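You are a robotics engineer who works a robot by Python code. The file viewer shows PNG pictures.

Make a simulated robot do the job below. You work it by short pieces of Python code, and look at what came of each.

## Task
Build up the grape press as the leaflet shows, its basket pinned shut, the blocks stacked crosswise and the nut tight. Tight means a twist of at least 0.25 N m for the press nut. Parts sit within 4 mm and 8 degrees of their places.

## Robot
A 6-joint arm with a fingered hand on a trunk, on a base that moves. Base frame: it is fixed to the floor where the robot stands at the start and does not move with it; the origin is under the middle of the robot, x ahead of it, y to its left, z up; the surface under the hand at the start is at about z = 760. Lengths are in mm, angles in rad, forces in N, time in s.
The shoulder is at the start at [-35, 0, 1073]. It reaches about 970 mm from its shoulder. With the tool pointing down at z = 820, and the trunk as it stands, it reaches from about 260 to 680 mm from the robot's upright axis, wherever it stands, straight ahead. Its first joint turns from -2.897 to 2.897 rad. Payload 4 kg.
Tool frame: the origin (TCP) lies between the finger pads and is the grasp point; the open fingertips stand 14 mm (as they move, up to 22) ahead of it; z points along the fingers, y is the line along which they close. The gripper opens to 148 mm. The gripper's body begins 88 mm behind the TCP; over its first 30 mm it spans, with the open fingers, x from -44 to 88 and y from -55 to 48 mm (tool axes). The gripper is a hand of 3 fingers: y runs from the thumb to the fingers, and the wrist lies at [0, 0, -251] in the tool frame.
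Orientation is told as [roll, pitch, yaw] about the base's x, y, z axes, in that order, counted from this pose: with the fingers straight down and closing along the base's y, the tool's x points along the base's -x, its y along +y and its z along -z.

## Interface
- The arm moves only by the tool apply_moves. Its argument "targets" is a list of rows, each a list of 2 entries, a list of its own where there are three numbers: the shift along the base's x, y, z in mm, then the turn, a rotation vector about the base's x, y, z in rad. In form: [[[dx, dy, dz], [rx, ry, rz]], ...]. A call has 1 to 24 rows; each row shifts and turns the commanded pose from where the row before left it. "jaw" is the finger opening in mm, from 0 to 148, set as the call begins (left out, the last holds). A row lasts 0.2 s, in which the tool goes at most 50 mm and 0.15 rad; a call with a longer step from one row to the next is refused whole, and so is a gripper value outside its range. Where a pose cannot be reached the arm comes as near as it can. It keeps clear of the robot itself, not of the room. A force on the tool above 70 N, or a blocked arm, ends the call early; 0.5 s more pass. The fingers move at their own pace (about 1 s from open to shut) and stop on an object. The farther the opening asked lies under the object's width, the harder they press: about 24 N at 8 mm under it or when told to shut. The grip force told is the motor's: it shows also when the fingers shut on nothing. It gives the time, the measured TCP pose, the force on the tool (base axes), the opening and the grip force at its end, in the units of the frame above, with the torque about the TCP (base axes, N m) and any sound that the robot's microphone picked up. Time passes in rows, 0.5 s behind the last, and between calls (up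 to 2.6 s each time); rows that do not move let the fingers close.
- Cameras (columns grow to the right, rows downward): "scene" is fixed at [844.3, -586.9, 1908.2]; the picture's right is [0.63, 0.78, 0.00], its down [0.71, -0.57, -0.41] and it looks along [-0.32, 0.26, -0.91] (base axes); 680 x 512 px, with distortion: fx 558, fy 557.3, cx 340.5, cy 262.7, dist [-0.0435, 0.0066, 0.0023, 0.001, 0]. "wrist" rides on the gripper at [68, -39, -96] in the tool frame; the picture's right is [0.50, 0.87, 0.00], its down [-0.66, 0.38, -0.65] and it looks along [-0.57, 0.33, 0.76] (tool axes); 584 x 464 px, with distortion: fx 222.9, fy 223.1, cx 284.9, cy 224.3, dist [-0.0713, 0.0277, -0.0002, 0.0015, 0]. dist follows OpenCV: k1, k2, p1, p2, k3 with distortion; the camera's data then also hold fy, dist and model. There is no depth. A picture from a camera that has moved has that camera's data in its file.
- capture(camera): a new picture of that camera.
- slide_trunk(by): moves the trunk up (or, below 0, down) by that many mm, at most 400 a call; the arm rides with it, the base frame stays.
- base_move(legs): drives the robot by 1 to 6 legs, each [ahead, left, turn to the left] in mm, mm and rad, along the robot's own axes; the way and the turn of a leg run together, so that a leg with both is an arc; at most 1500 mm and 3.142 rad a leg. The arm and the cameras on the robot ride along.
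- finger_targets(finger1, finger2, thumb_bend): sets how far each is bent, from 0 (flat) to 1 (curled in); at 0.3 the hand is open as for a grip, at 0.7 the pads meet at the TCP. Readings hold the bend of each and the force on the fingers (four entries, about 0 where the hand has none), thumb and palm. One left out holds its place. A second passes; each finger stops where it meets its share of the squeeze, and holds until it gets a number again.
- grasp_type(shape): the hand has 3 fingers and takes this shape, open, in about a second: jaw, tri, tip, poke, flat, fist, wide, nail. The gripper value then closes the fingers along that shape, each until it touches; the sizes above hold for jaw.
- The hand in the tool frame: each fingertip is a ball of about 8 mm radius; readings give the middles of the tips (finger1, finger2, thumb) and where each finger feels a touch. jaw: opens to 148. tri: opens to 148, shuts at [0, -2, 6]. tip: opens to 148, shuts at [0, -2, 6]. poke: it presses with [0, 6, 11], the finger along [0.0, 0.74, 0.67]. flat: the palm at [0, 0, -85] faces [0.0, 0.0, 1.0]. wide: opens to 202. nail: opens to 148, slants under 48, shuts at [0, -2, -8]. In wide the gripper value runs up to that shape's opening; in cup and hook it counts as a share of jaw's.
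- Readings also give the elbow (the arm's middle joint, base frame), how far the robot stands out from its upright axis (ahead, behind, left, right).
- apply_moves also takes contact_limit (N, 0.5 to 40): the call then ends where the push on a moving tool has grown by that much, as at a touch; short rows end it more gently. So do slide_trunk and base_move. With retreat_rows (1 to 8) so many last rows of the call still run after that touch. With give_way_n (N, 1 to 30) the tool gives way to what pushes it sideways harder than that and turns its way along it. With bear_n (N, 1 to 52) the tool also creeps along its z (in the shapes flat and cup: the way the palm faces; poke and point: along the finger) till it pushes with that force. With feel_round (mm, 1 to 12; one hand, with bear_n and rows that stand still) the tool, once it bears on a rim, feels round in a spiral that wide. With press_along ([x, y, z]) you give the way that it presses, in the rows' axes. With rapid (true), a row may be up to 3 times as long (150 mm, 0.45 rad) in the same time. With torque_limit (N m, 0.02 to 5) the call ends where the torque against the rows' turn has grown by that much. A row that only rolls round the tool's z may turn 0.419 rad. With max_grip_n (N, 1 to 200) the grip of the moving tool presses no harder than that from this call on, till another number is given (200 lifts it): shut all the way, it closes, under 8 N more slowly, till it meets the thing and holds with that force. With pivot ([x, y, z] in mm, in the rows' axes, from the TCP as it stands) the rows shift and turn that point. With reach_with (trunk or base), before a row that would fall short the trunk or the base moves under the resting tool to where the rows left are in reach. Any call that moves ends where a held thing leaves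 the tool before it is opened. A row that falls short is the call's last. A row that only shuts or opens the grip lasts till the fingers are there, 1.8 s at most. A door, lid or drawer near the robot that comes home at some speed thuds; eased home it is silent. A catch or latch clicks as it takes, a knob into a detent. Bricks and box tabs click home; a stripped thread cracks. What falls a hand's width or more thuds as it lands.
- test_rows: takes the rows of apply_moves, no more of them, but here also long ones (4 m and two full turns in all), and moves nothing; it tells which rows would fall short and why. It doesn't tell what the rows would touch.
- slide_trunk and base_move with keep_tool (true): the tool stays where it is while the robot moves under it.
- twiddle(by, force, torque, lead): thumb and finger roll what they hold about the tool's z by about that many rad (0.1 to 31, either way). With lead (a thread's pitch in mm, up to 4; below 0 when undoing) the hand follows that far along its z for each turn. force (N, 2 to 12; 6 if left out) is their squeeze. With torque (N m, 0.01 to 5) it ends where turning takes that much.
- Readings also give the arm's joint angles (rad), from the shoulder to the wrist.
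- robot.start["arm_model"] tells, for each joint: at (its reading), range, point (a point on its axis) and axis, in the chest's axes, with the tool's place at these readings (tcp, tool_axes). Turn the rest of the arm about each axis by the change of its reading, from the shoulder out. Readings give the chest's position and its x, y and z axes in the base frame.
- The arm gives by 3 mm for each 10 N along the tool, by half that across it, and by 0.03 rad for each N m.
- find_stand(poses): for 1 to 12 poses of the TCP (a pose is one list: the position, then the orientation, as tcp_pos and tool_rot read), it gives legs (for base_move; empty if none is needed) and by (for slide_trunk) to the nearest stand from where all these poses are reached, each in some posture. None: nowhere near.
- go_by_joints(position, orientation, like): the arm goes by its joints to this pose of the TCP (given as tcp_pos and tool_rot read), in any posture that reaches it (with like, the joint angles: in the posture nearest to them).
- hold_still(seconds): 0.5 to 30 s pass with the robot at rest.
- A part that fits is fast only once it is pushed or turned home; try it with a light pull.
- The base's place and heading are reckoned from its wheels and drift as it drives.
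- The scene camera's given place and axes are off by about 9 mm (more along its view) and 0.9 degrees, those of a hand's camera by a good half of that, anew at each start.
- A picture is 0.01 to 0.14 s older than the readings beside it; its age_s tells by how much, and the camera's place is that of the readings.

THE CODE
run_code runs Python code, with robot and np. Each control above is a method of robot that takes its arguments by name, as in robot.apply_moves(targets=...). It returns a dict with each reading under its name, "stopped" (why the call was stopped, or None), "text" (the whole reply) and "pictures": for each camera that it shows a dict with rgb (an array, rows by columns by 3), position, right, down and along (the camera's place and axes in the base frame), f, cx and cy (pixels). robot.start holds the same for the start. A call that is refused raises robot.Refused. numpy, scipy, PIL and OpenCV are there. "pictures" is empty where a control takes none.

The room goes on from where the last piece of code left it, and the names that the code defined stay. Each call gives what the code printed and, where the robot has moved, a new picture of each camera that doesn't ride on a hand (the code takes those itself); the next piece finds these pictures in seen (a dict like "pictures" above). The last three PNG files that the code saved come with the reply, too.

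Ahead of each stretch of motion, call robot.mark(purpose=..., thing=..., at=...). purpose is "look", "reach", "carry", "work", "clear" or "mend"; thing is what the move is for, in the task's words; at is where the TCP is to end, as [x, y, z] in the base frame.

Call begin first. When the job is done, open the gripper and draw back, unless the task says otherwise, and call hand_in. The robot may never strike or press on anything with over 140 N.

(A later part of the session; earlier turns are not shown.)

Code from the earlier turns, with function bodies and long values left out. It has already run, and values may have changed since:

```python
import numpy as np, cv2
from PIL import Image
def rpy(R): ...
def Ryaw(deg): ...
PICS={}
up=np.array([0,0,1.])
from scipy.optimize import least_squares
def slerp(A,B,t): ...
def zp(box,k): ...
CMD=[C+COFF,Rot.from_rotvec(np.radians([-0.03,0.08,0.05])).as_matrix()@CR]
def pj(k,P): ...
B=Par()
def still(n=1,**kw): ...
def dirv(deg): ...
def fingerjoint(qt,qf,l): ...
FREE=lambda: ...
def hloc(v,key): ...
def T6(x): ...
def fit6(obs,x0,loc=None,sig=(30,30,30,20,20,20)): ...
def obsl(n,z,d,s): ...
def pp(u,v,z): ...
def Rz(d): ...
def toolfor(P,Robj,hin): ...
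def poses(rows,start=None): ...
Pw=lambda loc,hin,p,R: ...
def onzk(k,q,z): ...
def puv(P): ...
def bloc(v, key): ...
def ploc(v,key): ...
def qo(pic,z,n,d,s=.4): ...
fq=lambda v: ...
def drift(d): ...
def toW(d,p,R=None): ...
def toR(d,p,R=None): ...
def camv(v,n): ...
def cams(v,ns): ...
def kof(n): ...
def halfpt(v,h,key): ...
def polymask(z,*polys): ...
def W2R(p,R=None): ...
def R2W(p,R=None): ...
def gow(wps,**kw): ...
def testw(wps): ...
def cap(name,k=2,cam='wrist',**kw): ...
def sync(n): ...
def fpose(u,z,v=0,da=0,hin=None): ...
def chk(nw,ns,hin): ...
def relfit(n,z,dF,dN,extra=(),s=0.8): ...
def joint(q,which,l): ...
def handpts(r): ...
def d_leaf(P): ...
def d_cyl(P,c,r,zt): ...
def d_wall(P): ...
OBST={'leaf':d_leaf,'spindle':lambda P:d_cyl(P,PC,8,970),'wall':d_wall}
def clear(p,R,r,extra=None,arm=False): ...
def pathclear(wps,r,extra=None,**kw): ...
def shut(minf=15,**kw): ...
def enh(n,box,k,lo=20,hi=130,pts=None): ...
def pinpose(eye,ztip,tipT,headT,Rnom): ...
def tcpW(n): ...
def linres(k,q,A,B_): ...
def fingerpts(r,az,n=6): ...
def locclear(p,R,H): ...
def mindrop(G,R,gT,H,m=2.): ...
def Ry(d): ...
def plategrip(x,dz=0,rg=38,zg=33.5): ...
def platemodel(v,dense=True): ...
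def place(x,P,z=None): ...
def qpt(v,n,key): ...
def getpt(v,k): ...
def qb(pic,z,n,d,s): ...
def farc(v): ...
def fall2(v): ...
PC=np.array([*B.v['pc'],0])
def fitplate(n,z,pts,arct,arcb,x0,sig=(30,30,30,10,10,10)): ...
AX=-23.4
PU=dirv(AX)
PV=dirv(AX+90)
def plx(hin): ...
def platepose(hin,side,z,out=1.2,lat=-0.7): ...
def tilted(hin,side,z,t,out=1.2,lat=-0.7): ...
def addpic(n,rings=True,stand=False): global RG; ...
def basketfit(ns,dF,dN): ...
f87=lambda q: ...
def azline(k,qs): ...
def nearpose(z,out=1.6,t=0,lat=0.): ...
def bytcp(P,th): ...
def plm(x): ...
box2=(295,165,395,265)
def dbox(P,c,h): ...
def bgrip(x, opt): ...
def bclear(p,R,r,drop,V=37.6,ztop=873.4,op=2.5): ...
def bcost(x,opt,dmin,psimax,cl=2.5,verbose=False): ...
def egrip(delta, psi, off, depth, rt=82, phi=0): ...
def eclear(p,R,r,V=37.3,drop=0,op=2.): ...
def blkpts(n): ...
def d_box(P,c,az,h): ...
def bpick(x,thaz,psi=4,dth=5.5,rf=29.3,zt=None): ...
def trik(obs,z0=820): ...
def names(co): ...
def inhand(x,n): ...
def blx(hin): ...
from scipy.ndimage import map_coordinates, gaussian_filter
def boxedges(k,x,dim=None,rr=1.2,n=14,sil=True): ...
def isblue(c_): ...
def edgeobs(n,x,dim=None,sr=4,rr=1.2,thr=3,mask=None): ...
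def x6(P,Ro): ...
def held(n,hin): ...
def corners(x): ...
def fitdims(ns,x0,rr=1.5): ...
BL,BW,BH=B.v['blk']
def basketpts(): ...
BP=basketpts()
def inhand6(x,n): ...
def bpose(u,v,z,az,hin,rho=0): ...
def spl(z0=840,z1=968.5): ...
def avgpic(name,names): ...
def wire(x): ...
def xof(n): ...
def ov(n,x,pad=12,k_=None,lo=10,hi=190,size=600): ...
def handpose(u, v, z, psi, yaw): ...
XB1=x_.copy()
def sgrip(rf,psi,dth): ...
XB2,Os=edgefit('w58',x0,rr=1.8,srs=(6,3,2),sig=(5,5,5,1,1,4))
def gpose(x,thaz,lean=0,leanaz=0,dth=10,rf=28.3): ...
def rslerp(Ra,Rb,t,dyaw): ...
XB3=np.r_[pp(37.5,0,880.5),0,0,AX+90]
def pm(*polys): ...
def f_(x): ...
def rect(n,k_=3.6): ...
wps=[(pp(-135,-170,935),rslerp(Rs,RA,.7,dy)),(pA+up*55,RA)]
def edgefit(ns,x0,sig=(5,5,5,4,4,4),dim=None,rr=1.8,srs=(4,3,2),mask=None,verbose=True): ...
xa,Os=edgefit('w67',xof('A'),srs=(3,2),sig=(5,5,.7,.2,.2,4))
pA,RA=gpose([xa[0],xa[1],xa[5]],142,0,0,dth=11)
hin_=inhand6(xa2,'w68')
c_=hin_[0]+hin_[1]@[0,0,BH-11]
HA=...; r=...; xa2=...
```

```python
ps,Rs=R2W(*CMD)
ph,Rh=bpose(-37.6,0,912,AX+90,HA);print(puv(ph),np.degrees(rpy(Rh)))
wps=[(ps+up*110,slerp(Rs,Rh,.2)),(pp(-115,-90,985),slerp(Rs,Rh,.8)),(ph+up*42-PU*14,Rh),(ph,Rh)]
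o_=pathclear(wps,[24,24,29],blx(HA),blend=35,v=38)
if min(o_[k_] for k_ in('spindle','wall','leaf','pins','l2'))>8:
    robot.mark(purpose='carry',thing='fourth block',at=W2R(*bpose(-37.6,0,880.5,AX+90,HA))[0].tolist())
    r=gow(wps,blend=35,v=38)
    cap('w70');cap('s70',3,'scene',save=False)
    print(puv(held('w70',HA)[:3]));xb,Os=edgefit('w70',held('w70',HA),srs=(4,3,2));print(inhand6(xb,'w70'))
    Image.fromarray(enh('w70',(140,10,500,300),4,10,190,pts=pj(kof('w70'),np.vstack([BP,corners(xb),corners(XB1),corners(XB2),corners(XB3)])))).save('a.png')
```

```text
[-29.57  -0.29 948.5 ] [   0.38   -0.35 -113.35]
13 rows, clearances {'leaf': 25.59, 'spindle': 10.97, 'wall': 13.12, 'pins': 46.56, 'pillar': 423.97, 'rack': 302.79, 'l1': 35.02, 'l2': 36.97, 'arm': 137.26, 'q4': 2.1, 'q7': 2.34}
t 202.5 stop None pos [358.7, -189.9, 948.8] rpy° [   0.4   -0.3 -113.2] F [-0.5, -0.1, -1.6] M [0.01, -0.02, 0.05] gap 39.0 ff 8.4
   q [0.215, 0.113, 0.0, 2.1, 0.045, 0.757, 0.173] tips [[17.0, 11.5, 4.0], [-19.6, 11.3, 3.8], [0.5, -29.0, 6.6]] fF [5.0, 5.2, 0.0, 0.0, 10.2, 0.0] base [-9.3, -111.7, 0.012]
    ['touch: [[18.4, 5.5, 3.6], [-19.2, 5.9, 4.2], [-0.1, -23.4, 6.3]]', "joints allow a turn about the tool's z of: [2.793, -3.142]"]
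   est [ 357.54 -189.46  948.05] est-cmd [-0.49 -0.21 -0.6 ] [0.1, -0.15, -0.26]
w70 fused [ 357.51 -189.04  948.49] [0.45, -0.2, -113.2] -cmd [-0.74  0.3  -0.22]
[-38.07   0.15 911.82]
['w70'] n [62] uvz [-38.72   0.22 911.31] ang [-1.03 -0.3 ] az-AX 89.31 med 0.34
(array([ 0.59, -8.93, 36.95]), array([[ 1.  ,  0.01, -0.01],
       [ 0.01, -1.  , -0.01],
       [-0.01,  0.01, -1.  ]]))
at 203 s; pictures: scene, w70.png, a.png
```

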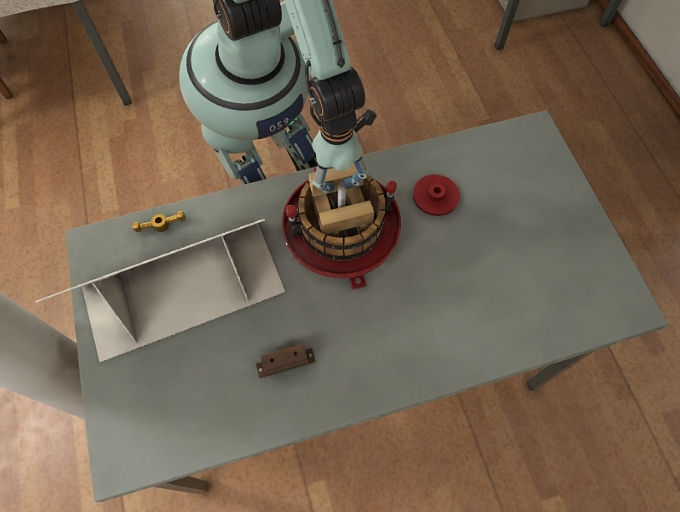

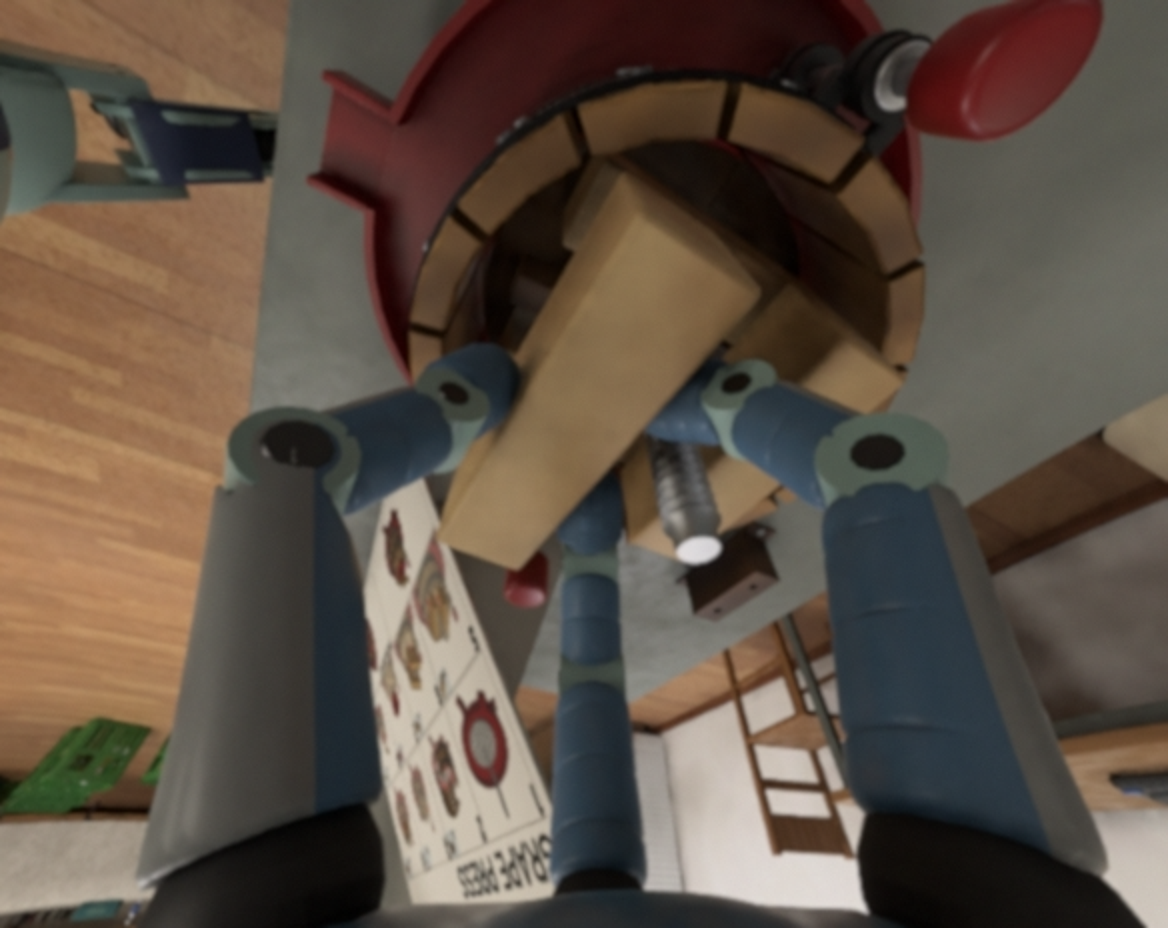

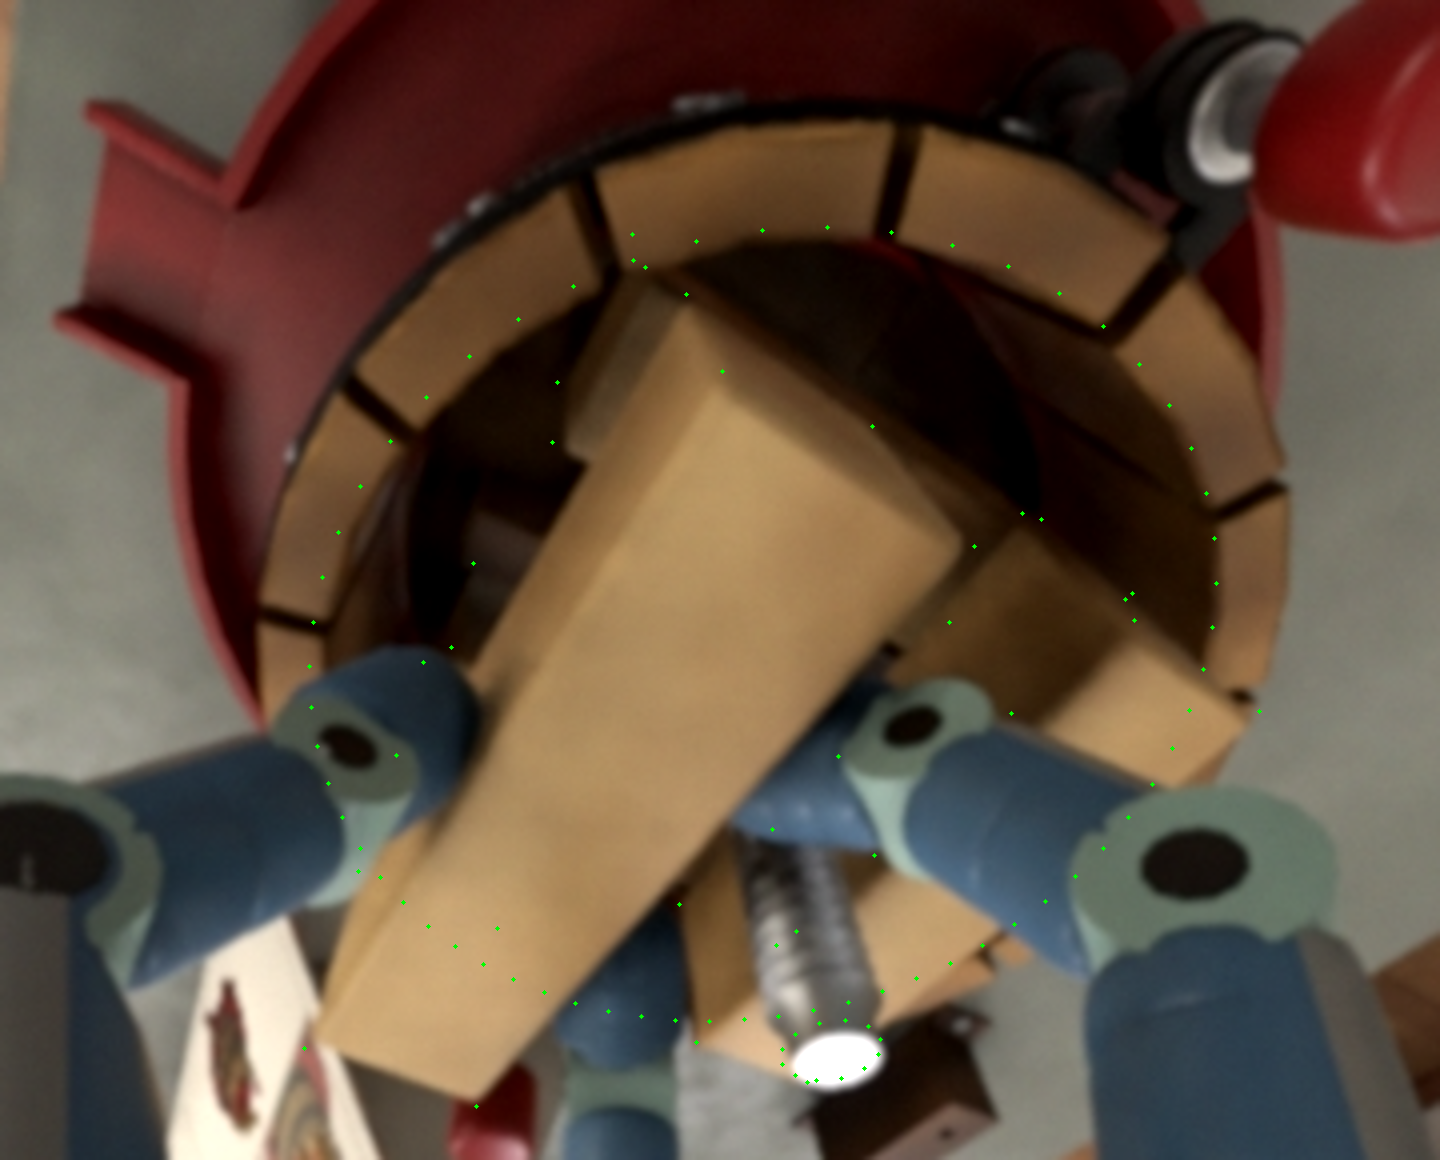

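```python
z70=zp((140,10,500,300),4)
e_=np.ravel(onzk(kof('w70'),np.array(z70(837.5,1060)),968.5));print('spindle seen at',puv(e_))
e2_=np.ravel(onzk(kof('w56'),np.array(z70(822,1057)),968.5));print('earlier',puv(e2_))
HA=inhand6(xb,'w70')
B.v['st3'][:2]-=(e_-PC)[:2]*.8
print(puv(np.ravel(onzk(kof('w70'),np.array(z70(837.5,1060)),968.5))))
r=gow([bpose(-37.2,0,899,AX+90,HA),bpose(-37.4,0,885,AX+90,HA)],v=8,blend=4,ease=False,contact_limit=2.5)
if not r['stopped']: r=gow([bpose(-37.4,0,877,AX+90,HA)],v=1.8,ease=False,contact_limit=2.)
cap('w71',save=False)
xb,Os=edgefit('w71',held('w71',HA),srs=(3,2));print(puv(held('w71',HA)[:3]))
```

```text
spindle seen at [  2.02  -0.99 968.5 ]
earlier [ -0.97  -0.16 968.5 ]
[  0.4  -0.2 968.5]
t 204.0 stop None pos [360.4, -190.6, 920.7] rpy° [  -0.6   -0.5 -112.6] F [0.0, 0.3, -1.2] M [0.03, -0.03, -0.02] gap 39.0 ff 8.8
   q [0.215, 0.18, 0.0, 2.098, 0.047, 0.71, 0.162] tips [[17.0, 11.5, 4.0], [-19.6, 11.3, 3.8], [0.5, -29.0, 6.6]] fF [4.8, 5.1, 0.0, 0.1, 10.3, 0.1] base [-9.3, -111.7, 0.012]
    ['touch: [[18.7, 6.1, 4.1], [-18.7, 6.8, 3.8], [0.2, -23.4, 6.0]]', "joints allow a turn about the tool's z of: [2.793, -3.142]"]
   est [ 359.92 -190.61  920.47] est-cmd [-0.6   0.51 -1.54] [0.05, -0.0, -0.21]
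t 205.4 stop stopped in row 4: the force on the tool changed by as much as was asked; the commanded pose now lies on the row's line, as far along as the tool got pos [360.5, -193.5, 916.9] rpy° [  -0.6   -0.5 -112.6] F [0.4, -0.1, -0.1] M [0.0, 0.03, 0.01] gap 39.0 ff 8.7
   q [0.216, 0.187, 0.0, 2.101, 0.049, 0.702, 0.157] tips [[17.0, 11.5, 4.0], [-19.6, 11.3, 3.8], [0.5, -29.0, 6.6]] fF [5.0, 5.4, 0.0, 0.1, 10.3, 0.0] base [-9.3, -111.7, 0.012]
    ['touch: [[17.5, 6.4, 3.4], [-18.9, 6.0, 3.6], [0.6, -24.1, 6.0]]', "joints allow a turn about the tool's z of: [2.793, -3.142]", "stopped in row 4: the force on the tool changed by as much as was asked; the commanded pose now lies on the row's line, as far along as the tool got"]
   est [ 359.68 -192.26  916.78] est-cmd [0. 0. 0.] [0.0, 0.0, 0.0]
w71 fused [ 359.6  -191.72  916.92] [-0.63, -0.38, -112.62] -cmd [-0.12  0.78  0.21]
['w71'] n [57] uvz [-38.2   -1.13 879.54] ang [0.89 0.45] az-AX 89.43 med 0.44
[-38.03  -0.82 879.91]
at 205 s; pictures: scene
```

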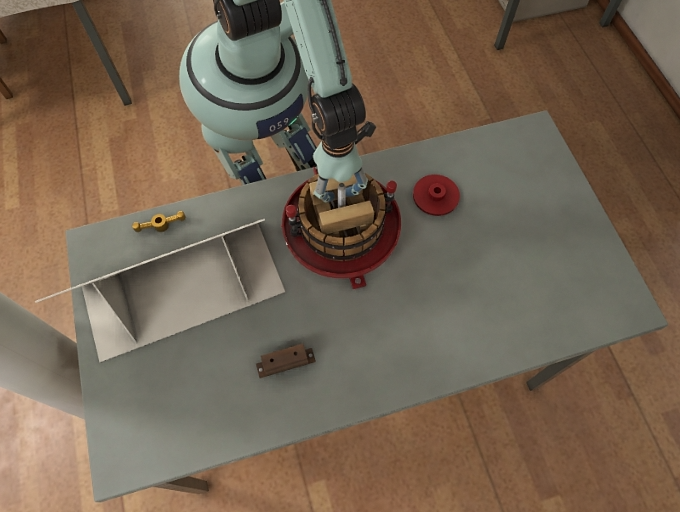

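```python
robot.mark(purpose='clear',thing='fourth block',at=(CMD[0]+up*90).tolist())
r=still(1,jaw=50)
cap('w72',save=False);cap('s72',3,'scene',save=False)
x0=xb.copy();x0[3:5]=0
XB4,Os=edgefit('w72',x0,srs=(4,3,2),sig=(5,5,5,1,1,4))
Image.fromarray(enh('w72',(150,30,570,450),3,10,190,pts=pj(kof('w72'),np.vstack([BP,spl(),corners(XB4),corners(XB3)])))).save('a.png')
Image.fromarray(np.hstack([enh('w56',(0,0,170,130),5,10,130),enh('s72',(405,169,469,221),13,10,150)[:650]])).save('b.png')
Image.fromarray(enh('w57',(0,0,140,135),6,10,130)).save('c.png')
```

```text
t 206.7 stop None pos [360.5, -193.4, 916.8] rpy° [  -0.6   -0.5 -112.6] F [-0.6, -0.2, 0.5] M [-0.01, 0.0, -0.02] gap 49.6 ff 0.1
   q [0.216, 0.187, 0.0, 2.101, 0.047, 0.702, 0.159] tips [[28.1, 16.3, 4.5], [-27.7, 16.6, 5.7], [-0.3, -33.1, 6.8]] fF [0.0, 0.0, 0.0, 0.1, 0.0, 0.0] base [-9.3, -111.7, 0.012]
    ['mean force: [0.17, -0.1, 0.21]', "joints allow a turn about the tool's z of: [2.793, -3.142]"]
   est [ 359.65 -192.35  916.72] est-cmd [-0.03 -0.08 -0.05] [-0.04, 0.01, -0.01]
w72 fused [ 359.57 -191.74  916.85] [-0.61, -0.41, -112.63] -cmd [-0.15  0.75  0.11]
['w72'] n [63] uvz [-38.28  -1.21 879.62] ang [1.01 0.37] az-AX 89.74 med 0.49
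at 207 s; pictures: scene, a.png, b.png, c.png
```

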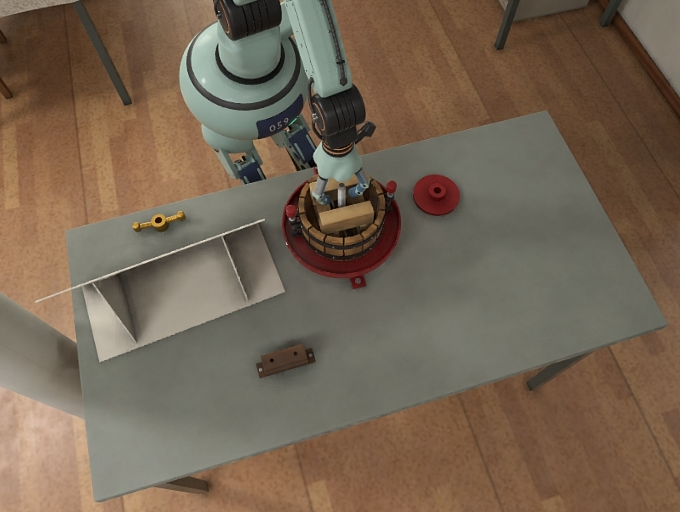

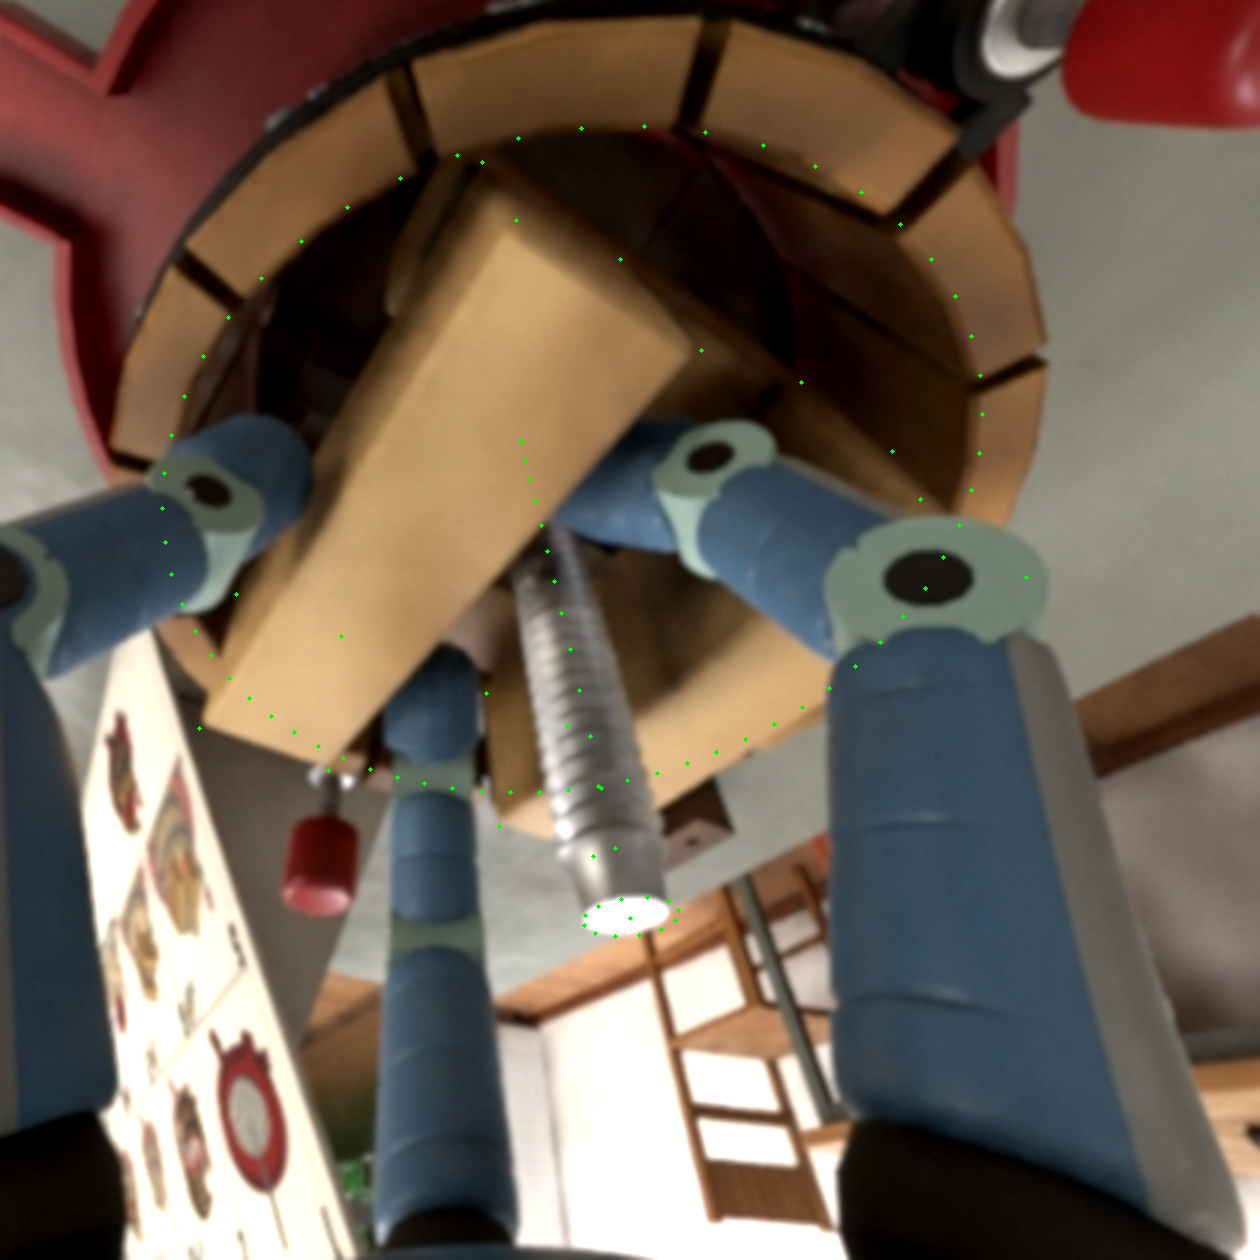

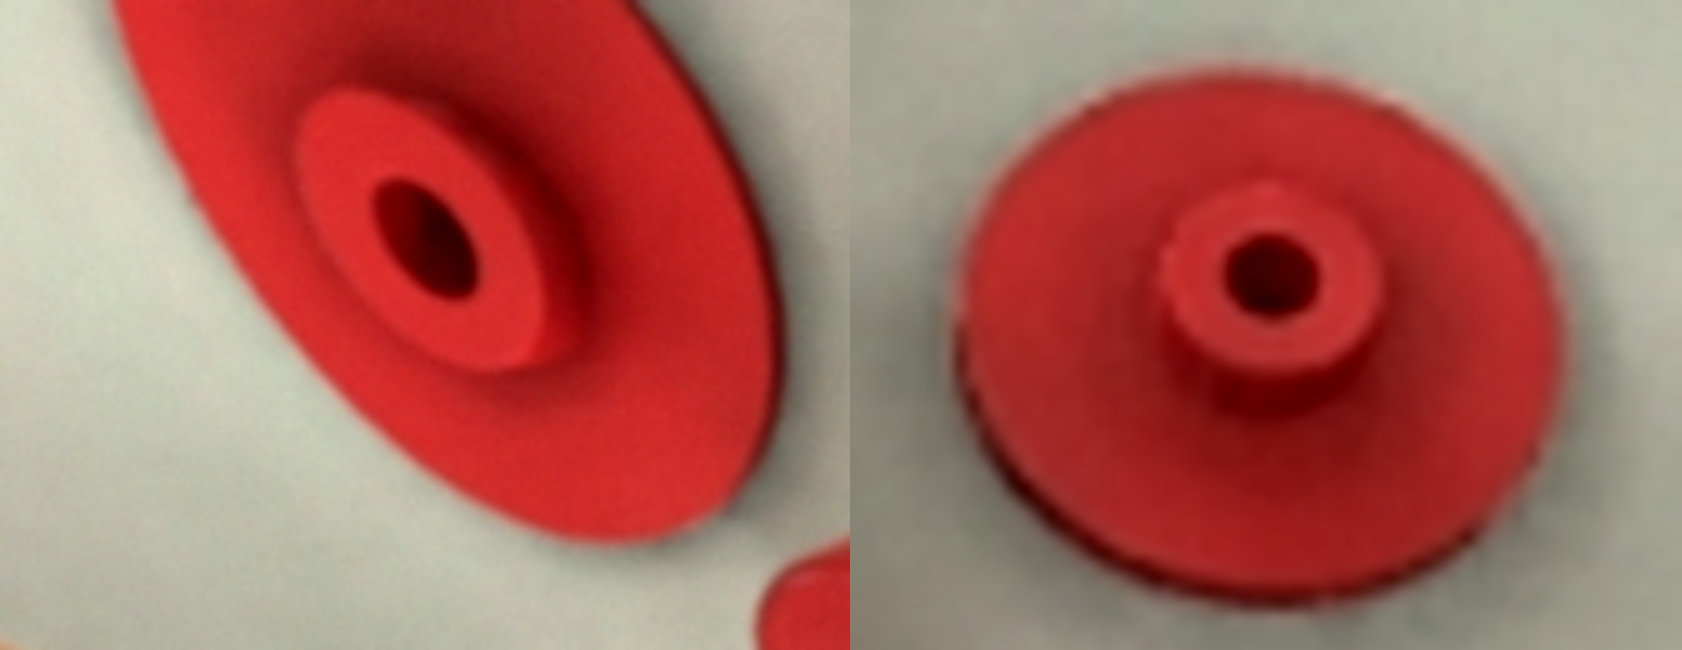

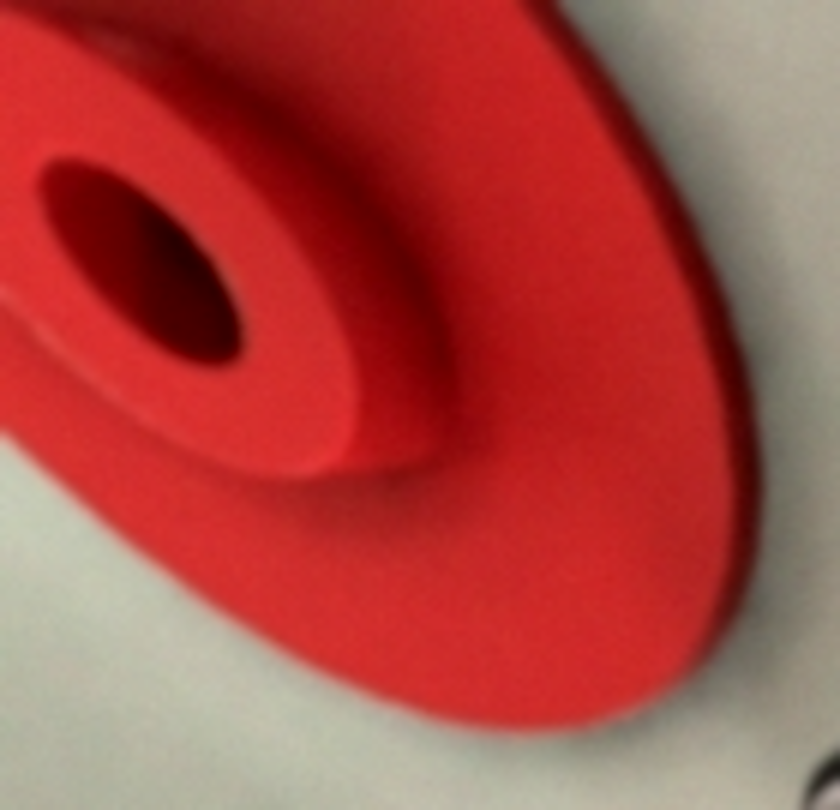

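```python
z56=zp((0,0,170,130),5);z57=zp((0,0,140,135),6);z72=lambda x,y:zp((405,169,469,221),13)(x-850,y)
RO=[]
def addc(n,z,d):
    for key,qs in d.items(): RO.extend([(n,key,np.array(z(*q))) for q in qs])
addc('w56',z56,{'hole':[(375,195),(400,178),(440,200),(470,245),(478,280),(457,298),(415,275),(385,235)],'hub':[(297,150),(315,103),(350,88),(510,210),(545,300),(535,355),(490,372),(420,345),(350,280),(308,210)],'top':[(113,5),(165,155),(250,295),(380,435),(500,520),(605,545),(700,520),(770,330),(735,190),(690,90)],'bot':[(785,340),(755,190),(700,75),(648,5)]})
addc('w57',z57,{'hole':[(38,185),(65,157),(130,185),(200,250),(243,330),(220,366),(140,330),(70,250)],'hub':[(0,10),(130,65),(250,175),(330,290),(358,400),(340,460),(290,478),(180,440),(80,365),(0,290)],'top':[(0,432),(150,560),(300,660),(430,720),(540,735),(650,705),(730,560),(732,450),(690,280),(610,120),(525,0)],'bot':[(765,480),(735,300),(650,125),(560,0)]})
addc('s72',z72,{'hole':[(1223,276),(1321,276),(1272,231),(1272,322)],'hub':[(1162,275),(1272,180),(1385,275),(1272,377)],'top':[(958,320),(1250,68),(1562,340),(1270,590)],'bot':[(1270,610)]})
AA=np.radians(np.arange(0,361,1.))
def cdist(k,c,r,q,T=np.eye(3)):
    C=pj(k,c+np.c_[r*np.cos(AA),r*np.sin(AA),0*AA]@T.T);i=min(np.argmin(np.linalg.norm(C-q,axis=1)),359);t=C[i+1]-C[i];return (q-C[i])@np.array([t[1],-t[0]])/np.linalg.norm(t)
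def fred(y):
    K={n:kof(n) for n in set(o[0] for o in RO)};g={'hole':(y[2],y[5]),'hub':(y[2],y[6]),'top':(y[3],y[7]),'bot':(y[4],y[7])}
    return [cdist(K[n],np.r_[y[:2],g[key][0]],g[key][1],q)/.5 for n,key,q in RO]
s=least_squares(fred,[452,41,783.6,768,761,9,20,55],loss='soft_l1');RED=s.x;print(RED,np.abs(s.fun).mean())
```

```text
[451.46  44.16 777.65 761.26 753.55   8.75  20.58  57.27] 0.8892863248661197
at 207 s; pictures: none, as the robot has not moved
```

```python
XB4=np.r_[pp(-37.8,-1.2,880),0,0,AX+90]
OBST['l2']=lambda P:np.minimum(d_box(P,pp(37.5,0,900),AX+90,np.array([55,15,22.5])),d_box(P,pp(-37.8,-1.2,900),AX+90,np.array([55,15,22.5])))
ps,Rs=R2W(*CMD);RR=Ryaw(-113);hR=np.array([452,42,842.])
wps=[(ps+up*82,Rs),(pp(-25,120,1000),RR),(hR+up*70-PV*10,RR),(hR,RR)]
o_=pathclear(wps,38,blend=35,v=42)
if min(o_[k_] for k_ in('spindle','wall','leaf','pins'))>7:
    robot.mark(purpose='reach',thing='red plate',at=W2R(hR-up*60,RR)[0].tolist())
    r=gow(wps,blend=35,v=42,jaw=60)
    cap('w73');cap('s73',3,'scene',save=False)
    x1_,Os=edgefit('s73',XB3,srs=(2,2),sig=(5,5,.5,.1,.1,4));x2_,Os=edgefit('s73',XB4,srs=(2,2),sig=(5,5,.5,.1,.1,4))
    Image.fromarray(np.hstack([enh('s73',box2,8,10,190),enh('s73',box2,8,10,190,pts=pj(kof('s73'),np.vstack([wire(x1_),wire(x2_)])))])).save('a.png')
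    Image.fromarray(enh('w73',(210,70,390,250),6,10,130)).save('b.png')
```

```text
12 rows, clearances {'leaf': 107.8, 'spindle': 12.82, 'wall': 17.9, 'pins': 29.83, 'pillar': 609.07, 'rack': 291.52, 'l1': 35.98, 'l2': 5.09, 'arm': 187.98, 'q4': 1.77, 'q7': 2.24}
t 209.5 stop None pos [451.7, 42.2, 844.9] rpy° [  -0.2   -0.2 -112.8] F [0.6, -0.5, -0.1] M [0.0, -0.03, -0.06] gap 60.0 ff 0.1
   q [-0.297, 0.529, 0.0, 1.756, -0.077, 0.7, 0.759] tips [[33.8, 19.3, 6.8], [-33.5, 18.5, 6.6], [0.4, -38.5, 6.1]] fF [0.0, 0.0, 0.0, 0.1, 0.0, 0.0] base [-9.3, -111.7, 0.012]
    ["joints allow a turn about the tool's z of: [2.269, -3.665]"]
   est [450.85  42.68 844.55] est-cmd [0.86 1.05 2.58] [-0.09, 0.17, -0.07]
w73 fused [450.6   43.12 844.73] [-0.17, -0.16, -112.68] -cmd [0.62 1.49 2.76]
['s73'] n [65] uvz [ 37.36  -0.92 880.6 ] ang [-0.04  0.  ] az-AX 89.49 med 0.66
['s73'] n [68] uvz [-38.28  -0.62 880.  ] ang [-0.02 -0.  ] az-AX -89.87 med 0.41
at 209 s; pictures: scene, w73.png, a.png, b.png
```

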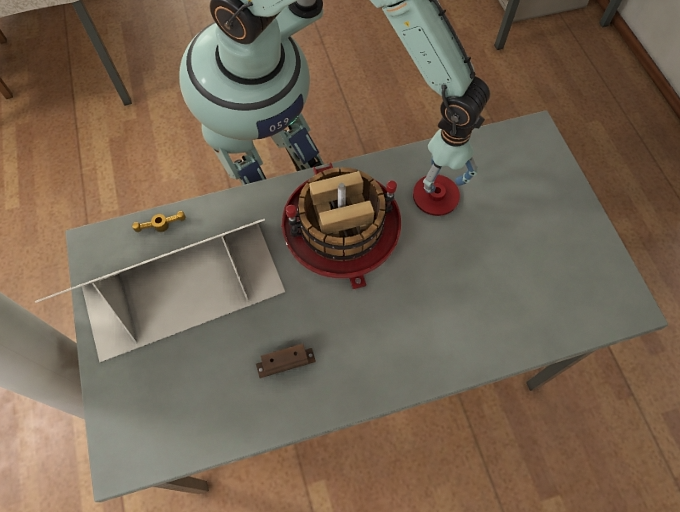

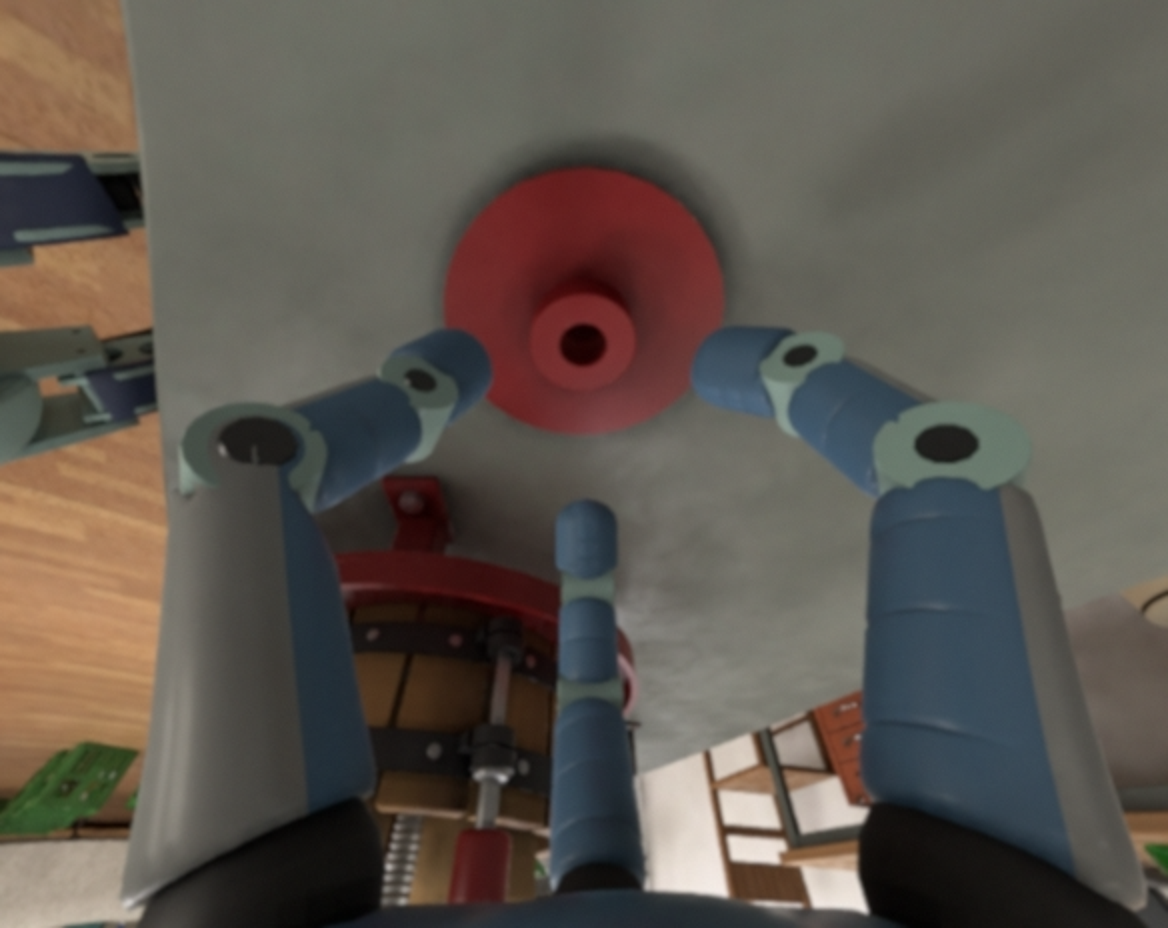

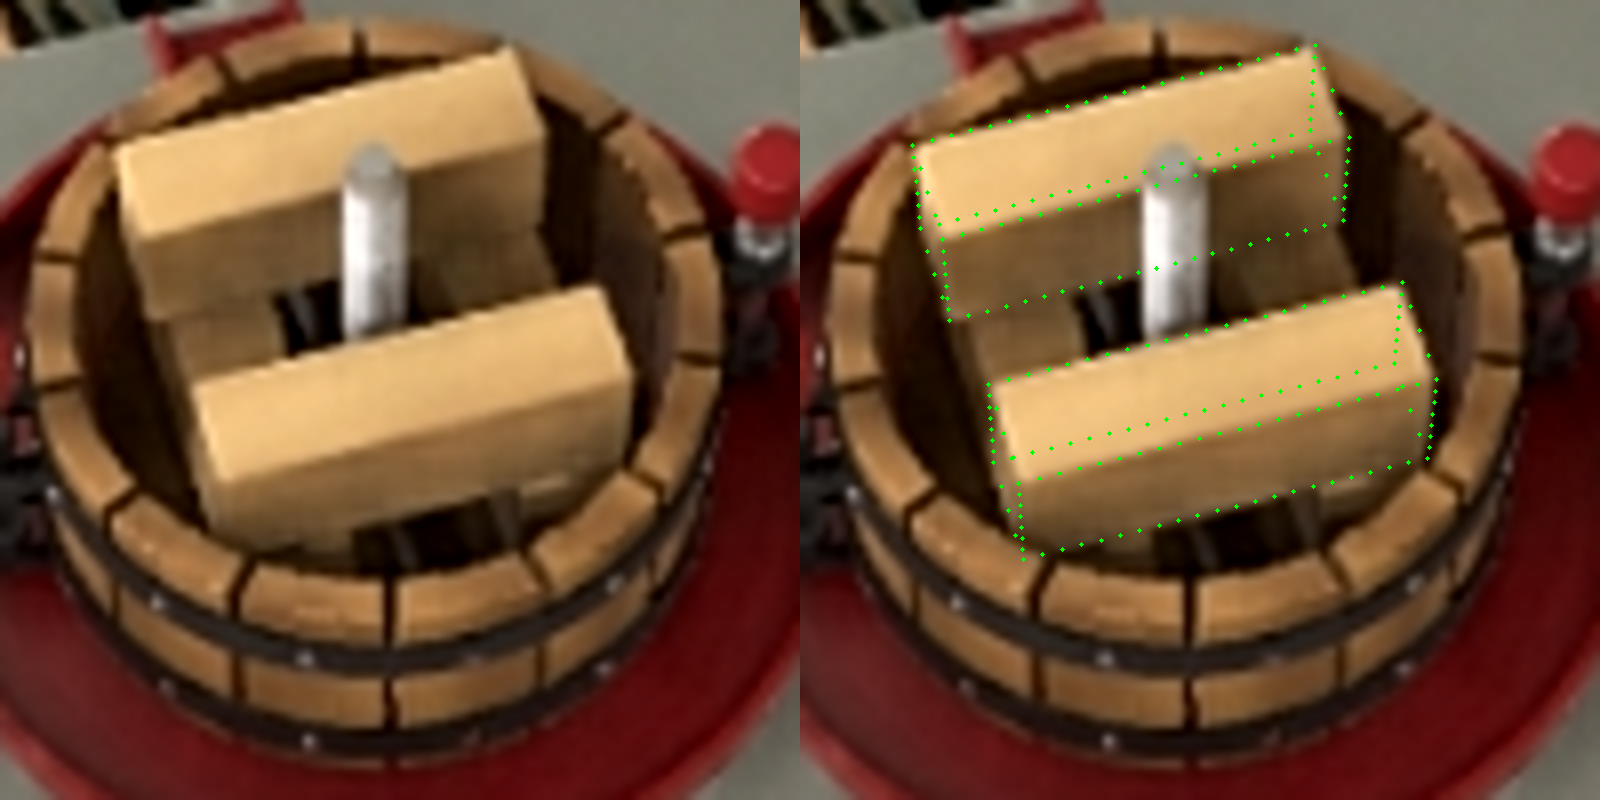

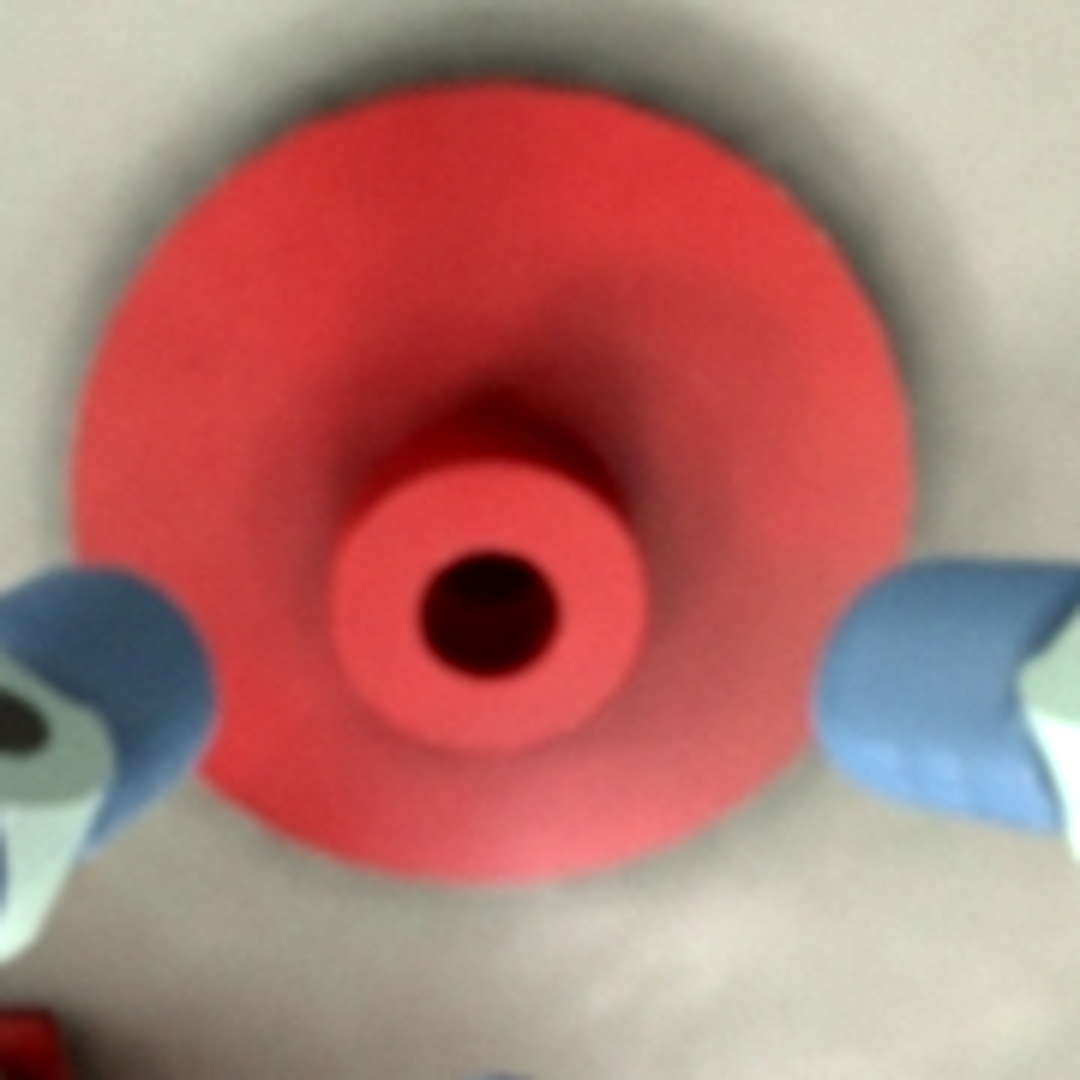

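```python
def ringobs(n,c,r,T=np.eye(3),sr=3,step=8,thr=2.5,ok=None):
    k=kof(n);im=gaussian_filter(PICS[n]['rgb'].astype(float),(.6,.6,0));s=np.arange(-sr,sr+.01,.25);O=[]
    for a in np.radians(np.arange(0,360,step)):
        u=pj(k,c+np.array([[r*np.cos(a),r*np.sin(a),0],[r*np.cos(a+.02),r*np.sin(a+.02),0]])@T.T);t=u[1]-u[0];t/=np.linalg.norm(t);m=np.array([t[1],-t[0]])
        if not(5<u[0,0]<im.shape[1]-5 and 5<u[0,1]<im.shape[0]-5): continue
        pr=np.mean([[map_coordinates(im[...,ch],(u[0]+s[:,None]*m+o_*t)[:,::-1].T,order=1) for ch in range(3)] for o_ in(-1,0,1)],0).T
        if (pr[:,2]>pr[:,0]*1.2+3).any(): continue
        g=np.linalg.norm(np.gradient(pr,.25,axis=0),axis=1);i=np.argmax(g)
        if i<2 or i>len(s)-3 or g[i]<thr: continue
        w_=np.clip(g-.6*g[i],0,None)*(np.abs(s-s[i])<=1.5);q=u[0]+m*(w_@s)/w_.sum()
        if ok is None or ok(q): O.append(q)
    return O
z73=zp((210,70,390,250),6)
addc('w73',z73,{'hole':[(418,613),(560,613),(490,549),(490,681)],'hub':[(330,605),(650,605),(490,458),(490,752),(375,497),(605,497),(380,712),(600,712)],'top':[(72,490),(914,490),(500,78),(500,886),(180,215),(815,220),(230,800),(770,785)]})
def fred(y):
    K={n:kof(n) for n in set(o[0] for o in RO)};g={'hole':(y[2],y[5]),'hub':(y[2],y[6]),'top':(y[3],y[7]),'bot':(y[4],y[7])};ns=sorted(K);D={n:y[8+3*i:11+3*i] for i,n in enumerate(ns)}
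    return np.r_[[cdist(K[n],np.r_[y[:2],g[key][0]]+D[n],g[key][1],q)/.5 for n,key,q in RO],np.concatenate([D[n]/(.7 if n>='w73' else 1.5) for n in ns])]
s=least_squares(fred,np.r_[RED[:8],np.zeros(12)],loss='soft_l1');RED=s.x;print(RED,np.abs(s.fun).mean(),np.sqrt(np.diag(np.linalg.inv(s.jac.T@s.jac)))[:8])
```

```text
[451.99  41.22 781.67 765.61 758.01   8.68  20.26  56.34  -0.01   0.07   0.02  -0.28   0.29  -0.37  -0.12  -0.74  -0.55   0.09   0.07   0.19] 0.693295344345161 [0.57 0.6  0.97 1.03 1.14 0.11 0.13 0.26]
at 209 s; pictures: none, as the robot has not moved
```

```python
CMD[0]=(CMD[0]+PICS['w73']['fz'][0])/2
pR=np.r_[RED[:2],781.8]
r=gow([(pR+up*12,RR)],v=20)
cap('w74',save=False);print(tcpW('w74')[0]-pR)
def addring(n,y,keys=('hole','hub','top')):
    g={'hole':(y[2],y[5]),'hub':(y[2],y[6]),'top':(y[3],y[7])}
    for key in keys: RO.extend([(n,key,q) for q in ringobs(n,np.r_[y[:2],g[key][0]],g[key][1],step=20,sr=3)])
addring('w74',RED)
s=least_squares(fred,np.r_[RED,np.zeros(3)],loss='soft_l1');RED=s.x;print(RED,np.abs(s.fun).mean())
Image.fromarray(enh('w74',(190,70,410,280),5,10,130,pts=np.array([o[2] for o in RO if o[0]=='w74']))).save('b.png')
```

```text
t 210.7 stop None pos [450.7, 42.9, 794.3] rpy° [  -0.1   -0.1 -112.8] F [0.0, -0.4, 0.0] M [0.02, 0.02, 0.03] gap 60.0 ff 0.1
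   q [-0.29, 0.625, 0.0, 1.759, -0.086, 0.599, 0.766] tips [[33.8, 19.3, 6.8], [-33.5, 18.5, 6.6], [0.4, -38.5, 6.1]] fF [0.0, 0.0, 0.0, 0.0, 0.0, 0.1] base [-9.3, -111.7, 0.012]
    ["joints allow a turn about the tool's z of: [2.269, -3.665]"]
   est [450.15  42.45 794.04] est-cmd [0.25 1.61 0.27] [-0.04, 0.04, -0.13]
w74 fused [450.14  42.11 793.8 ] [-0.08, -0.04, -112.72] -cmd [0.34 1.81 0.04]
[ 0.24  1.27 12.03]
[451.98  40.95 781.68 765.43 757.95   8.82  20.02  56.34   0.     0.28   0.14  -0.25   0.32   0.04  -0.24  -0.43  -0.59   0.07   0.38   0.4    0.04
  -0.44  -0.29] 0.7047731529759108
at 211 s; pictures: scene, b.png
```

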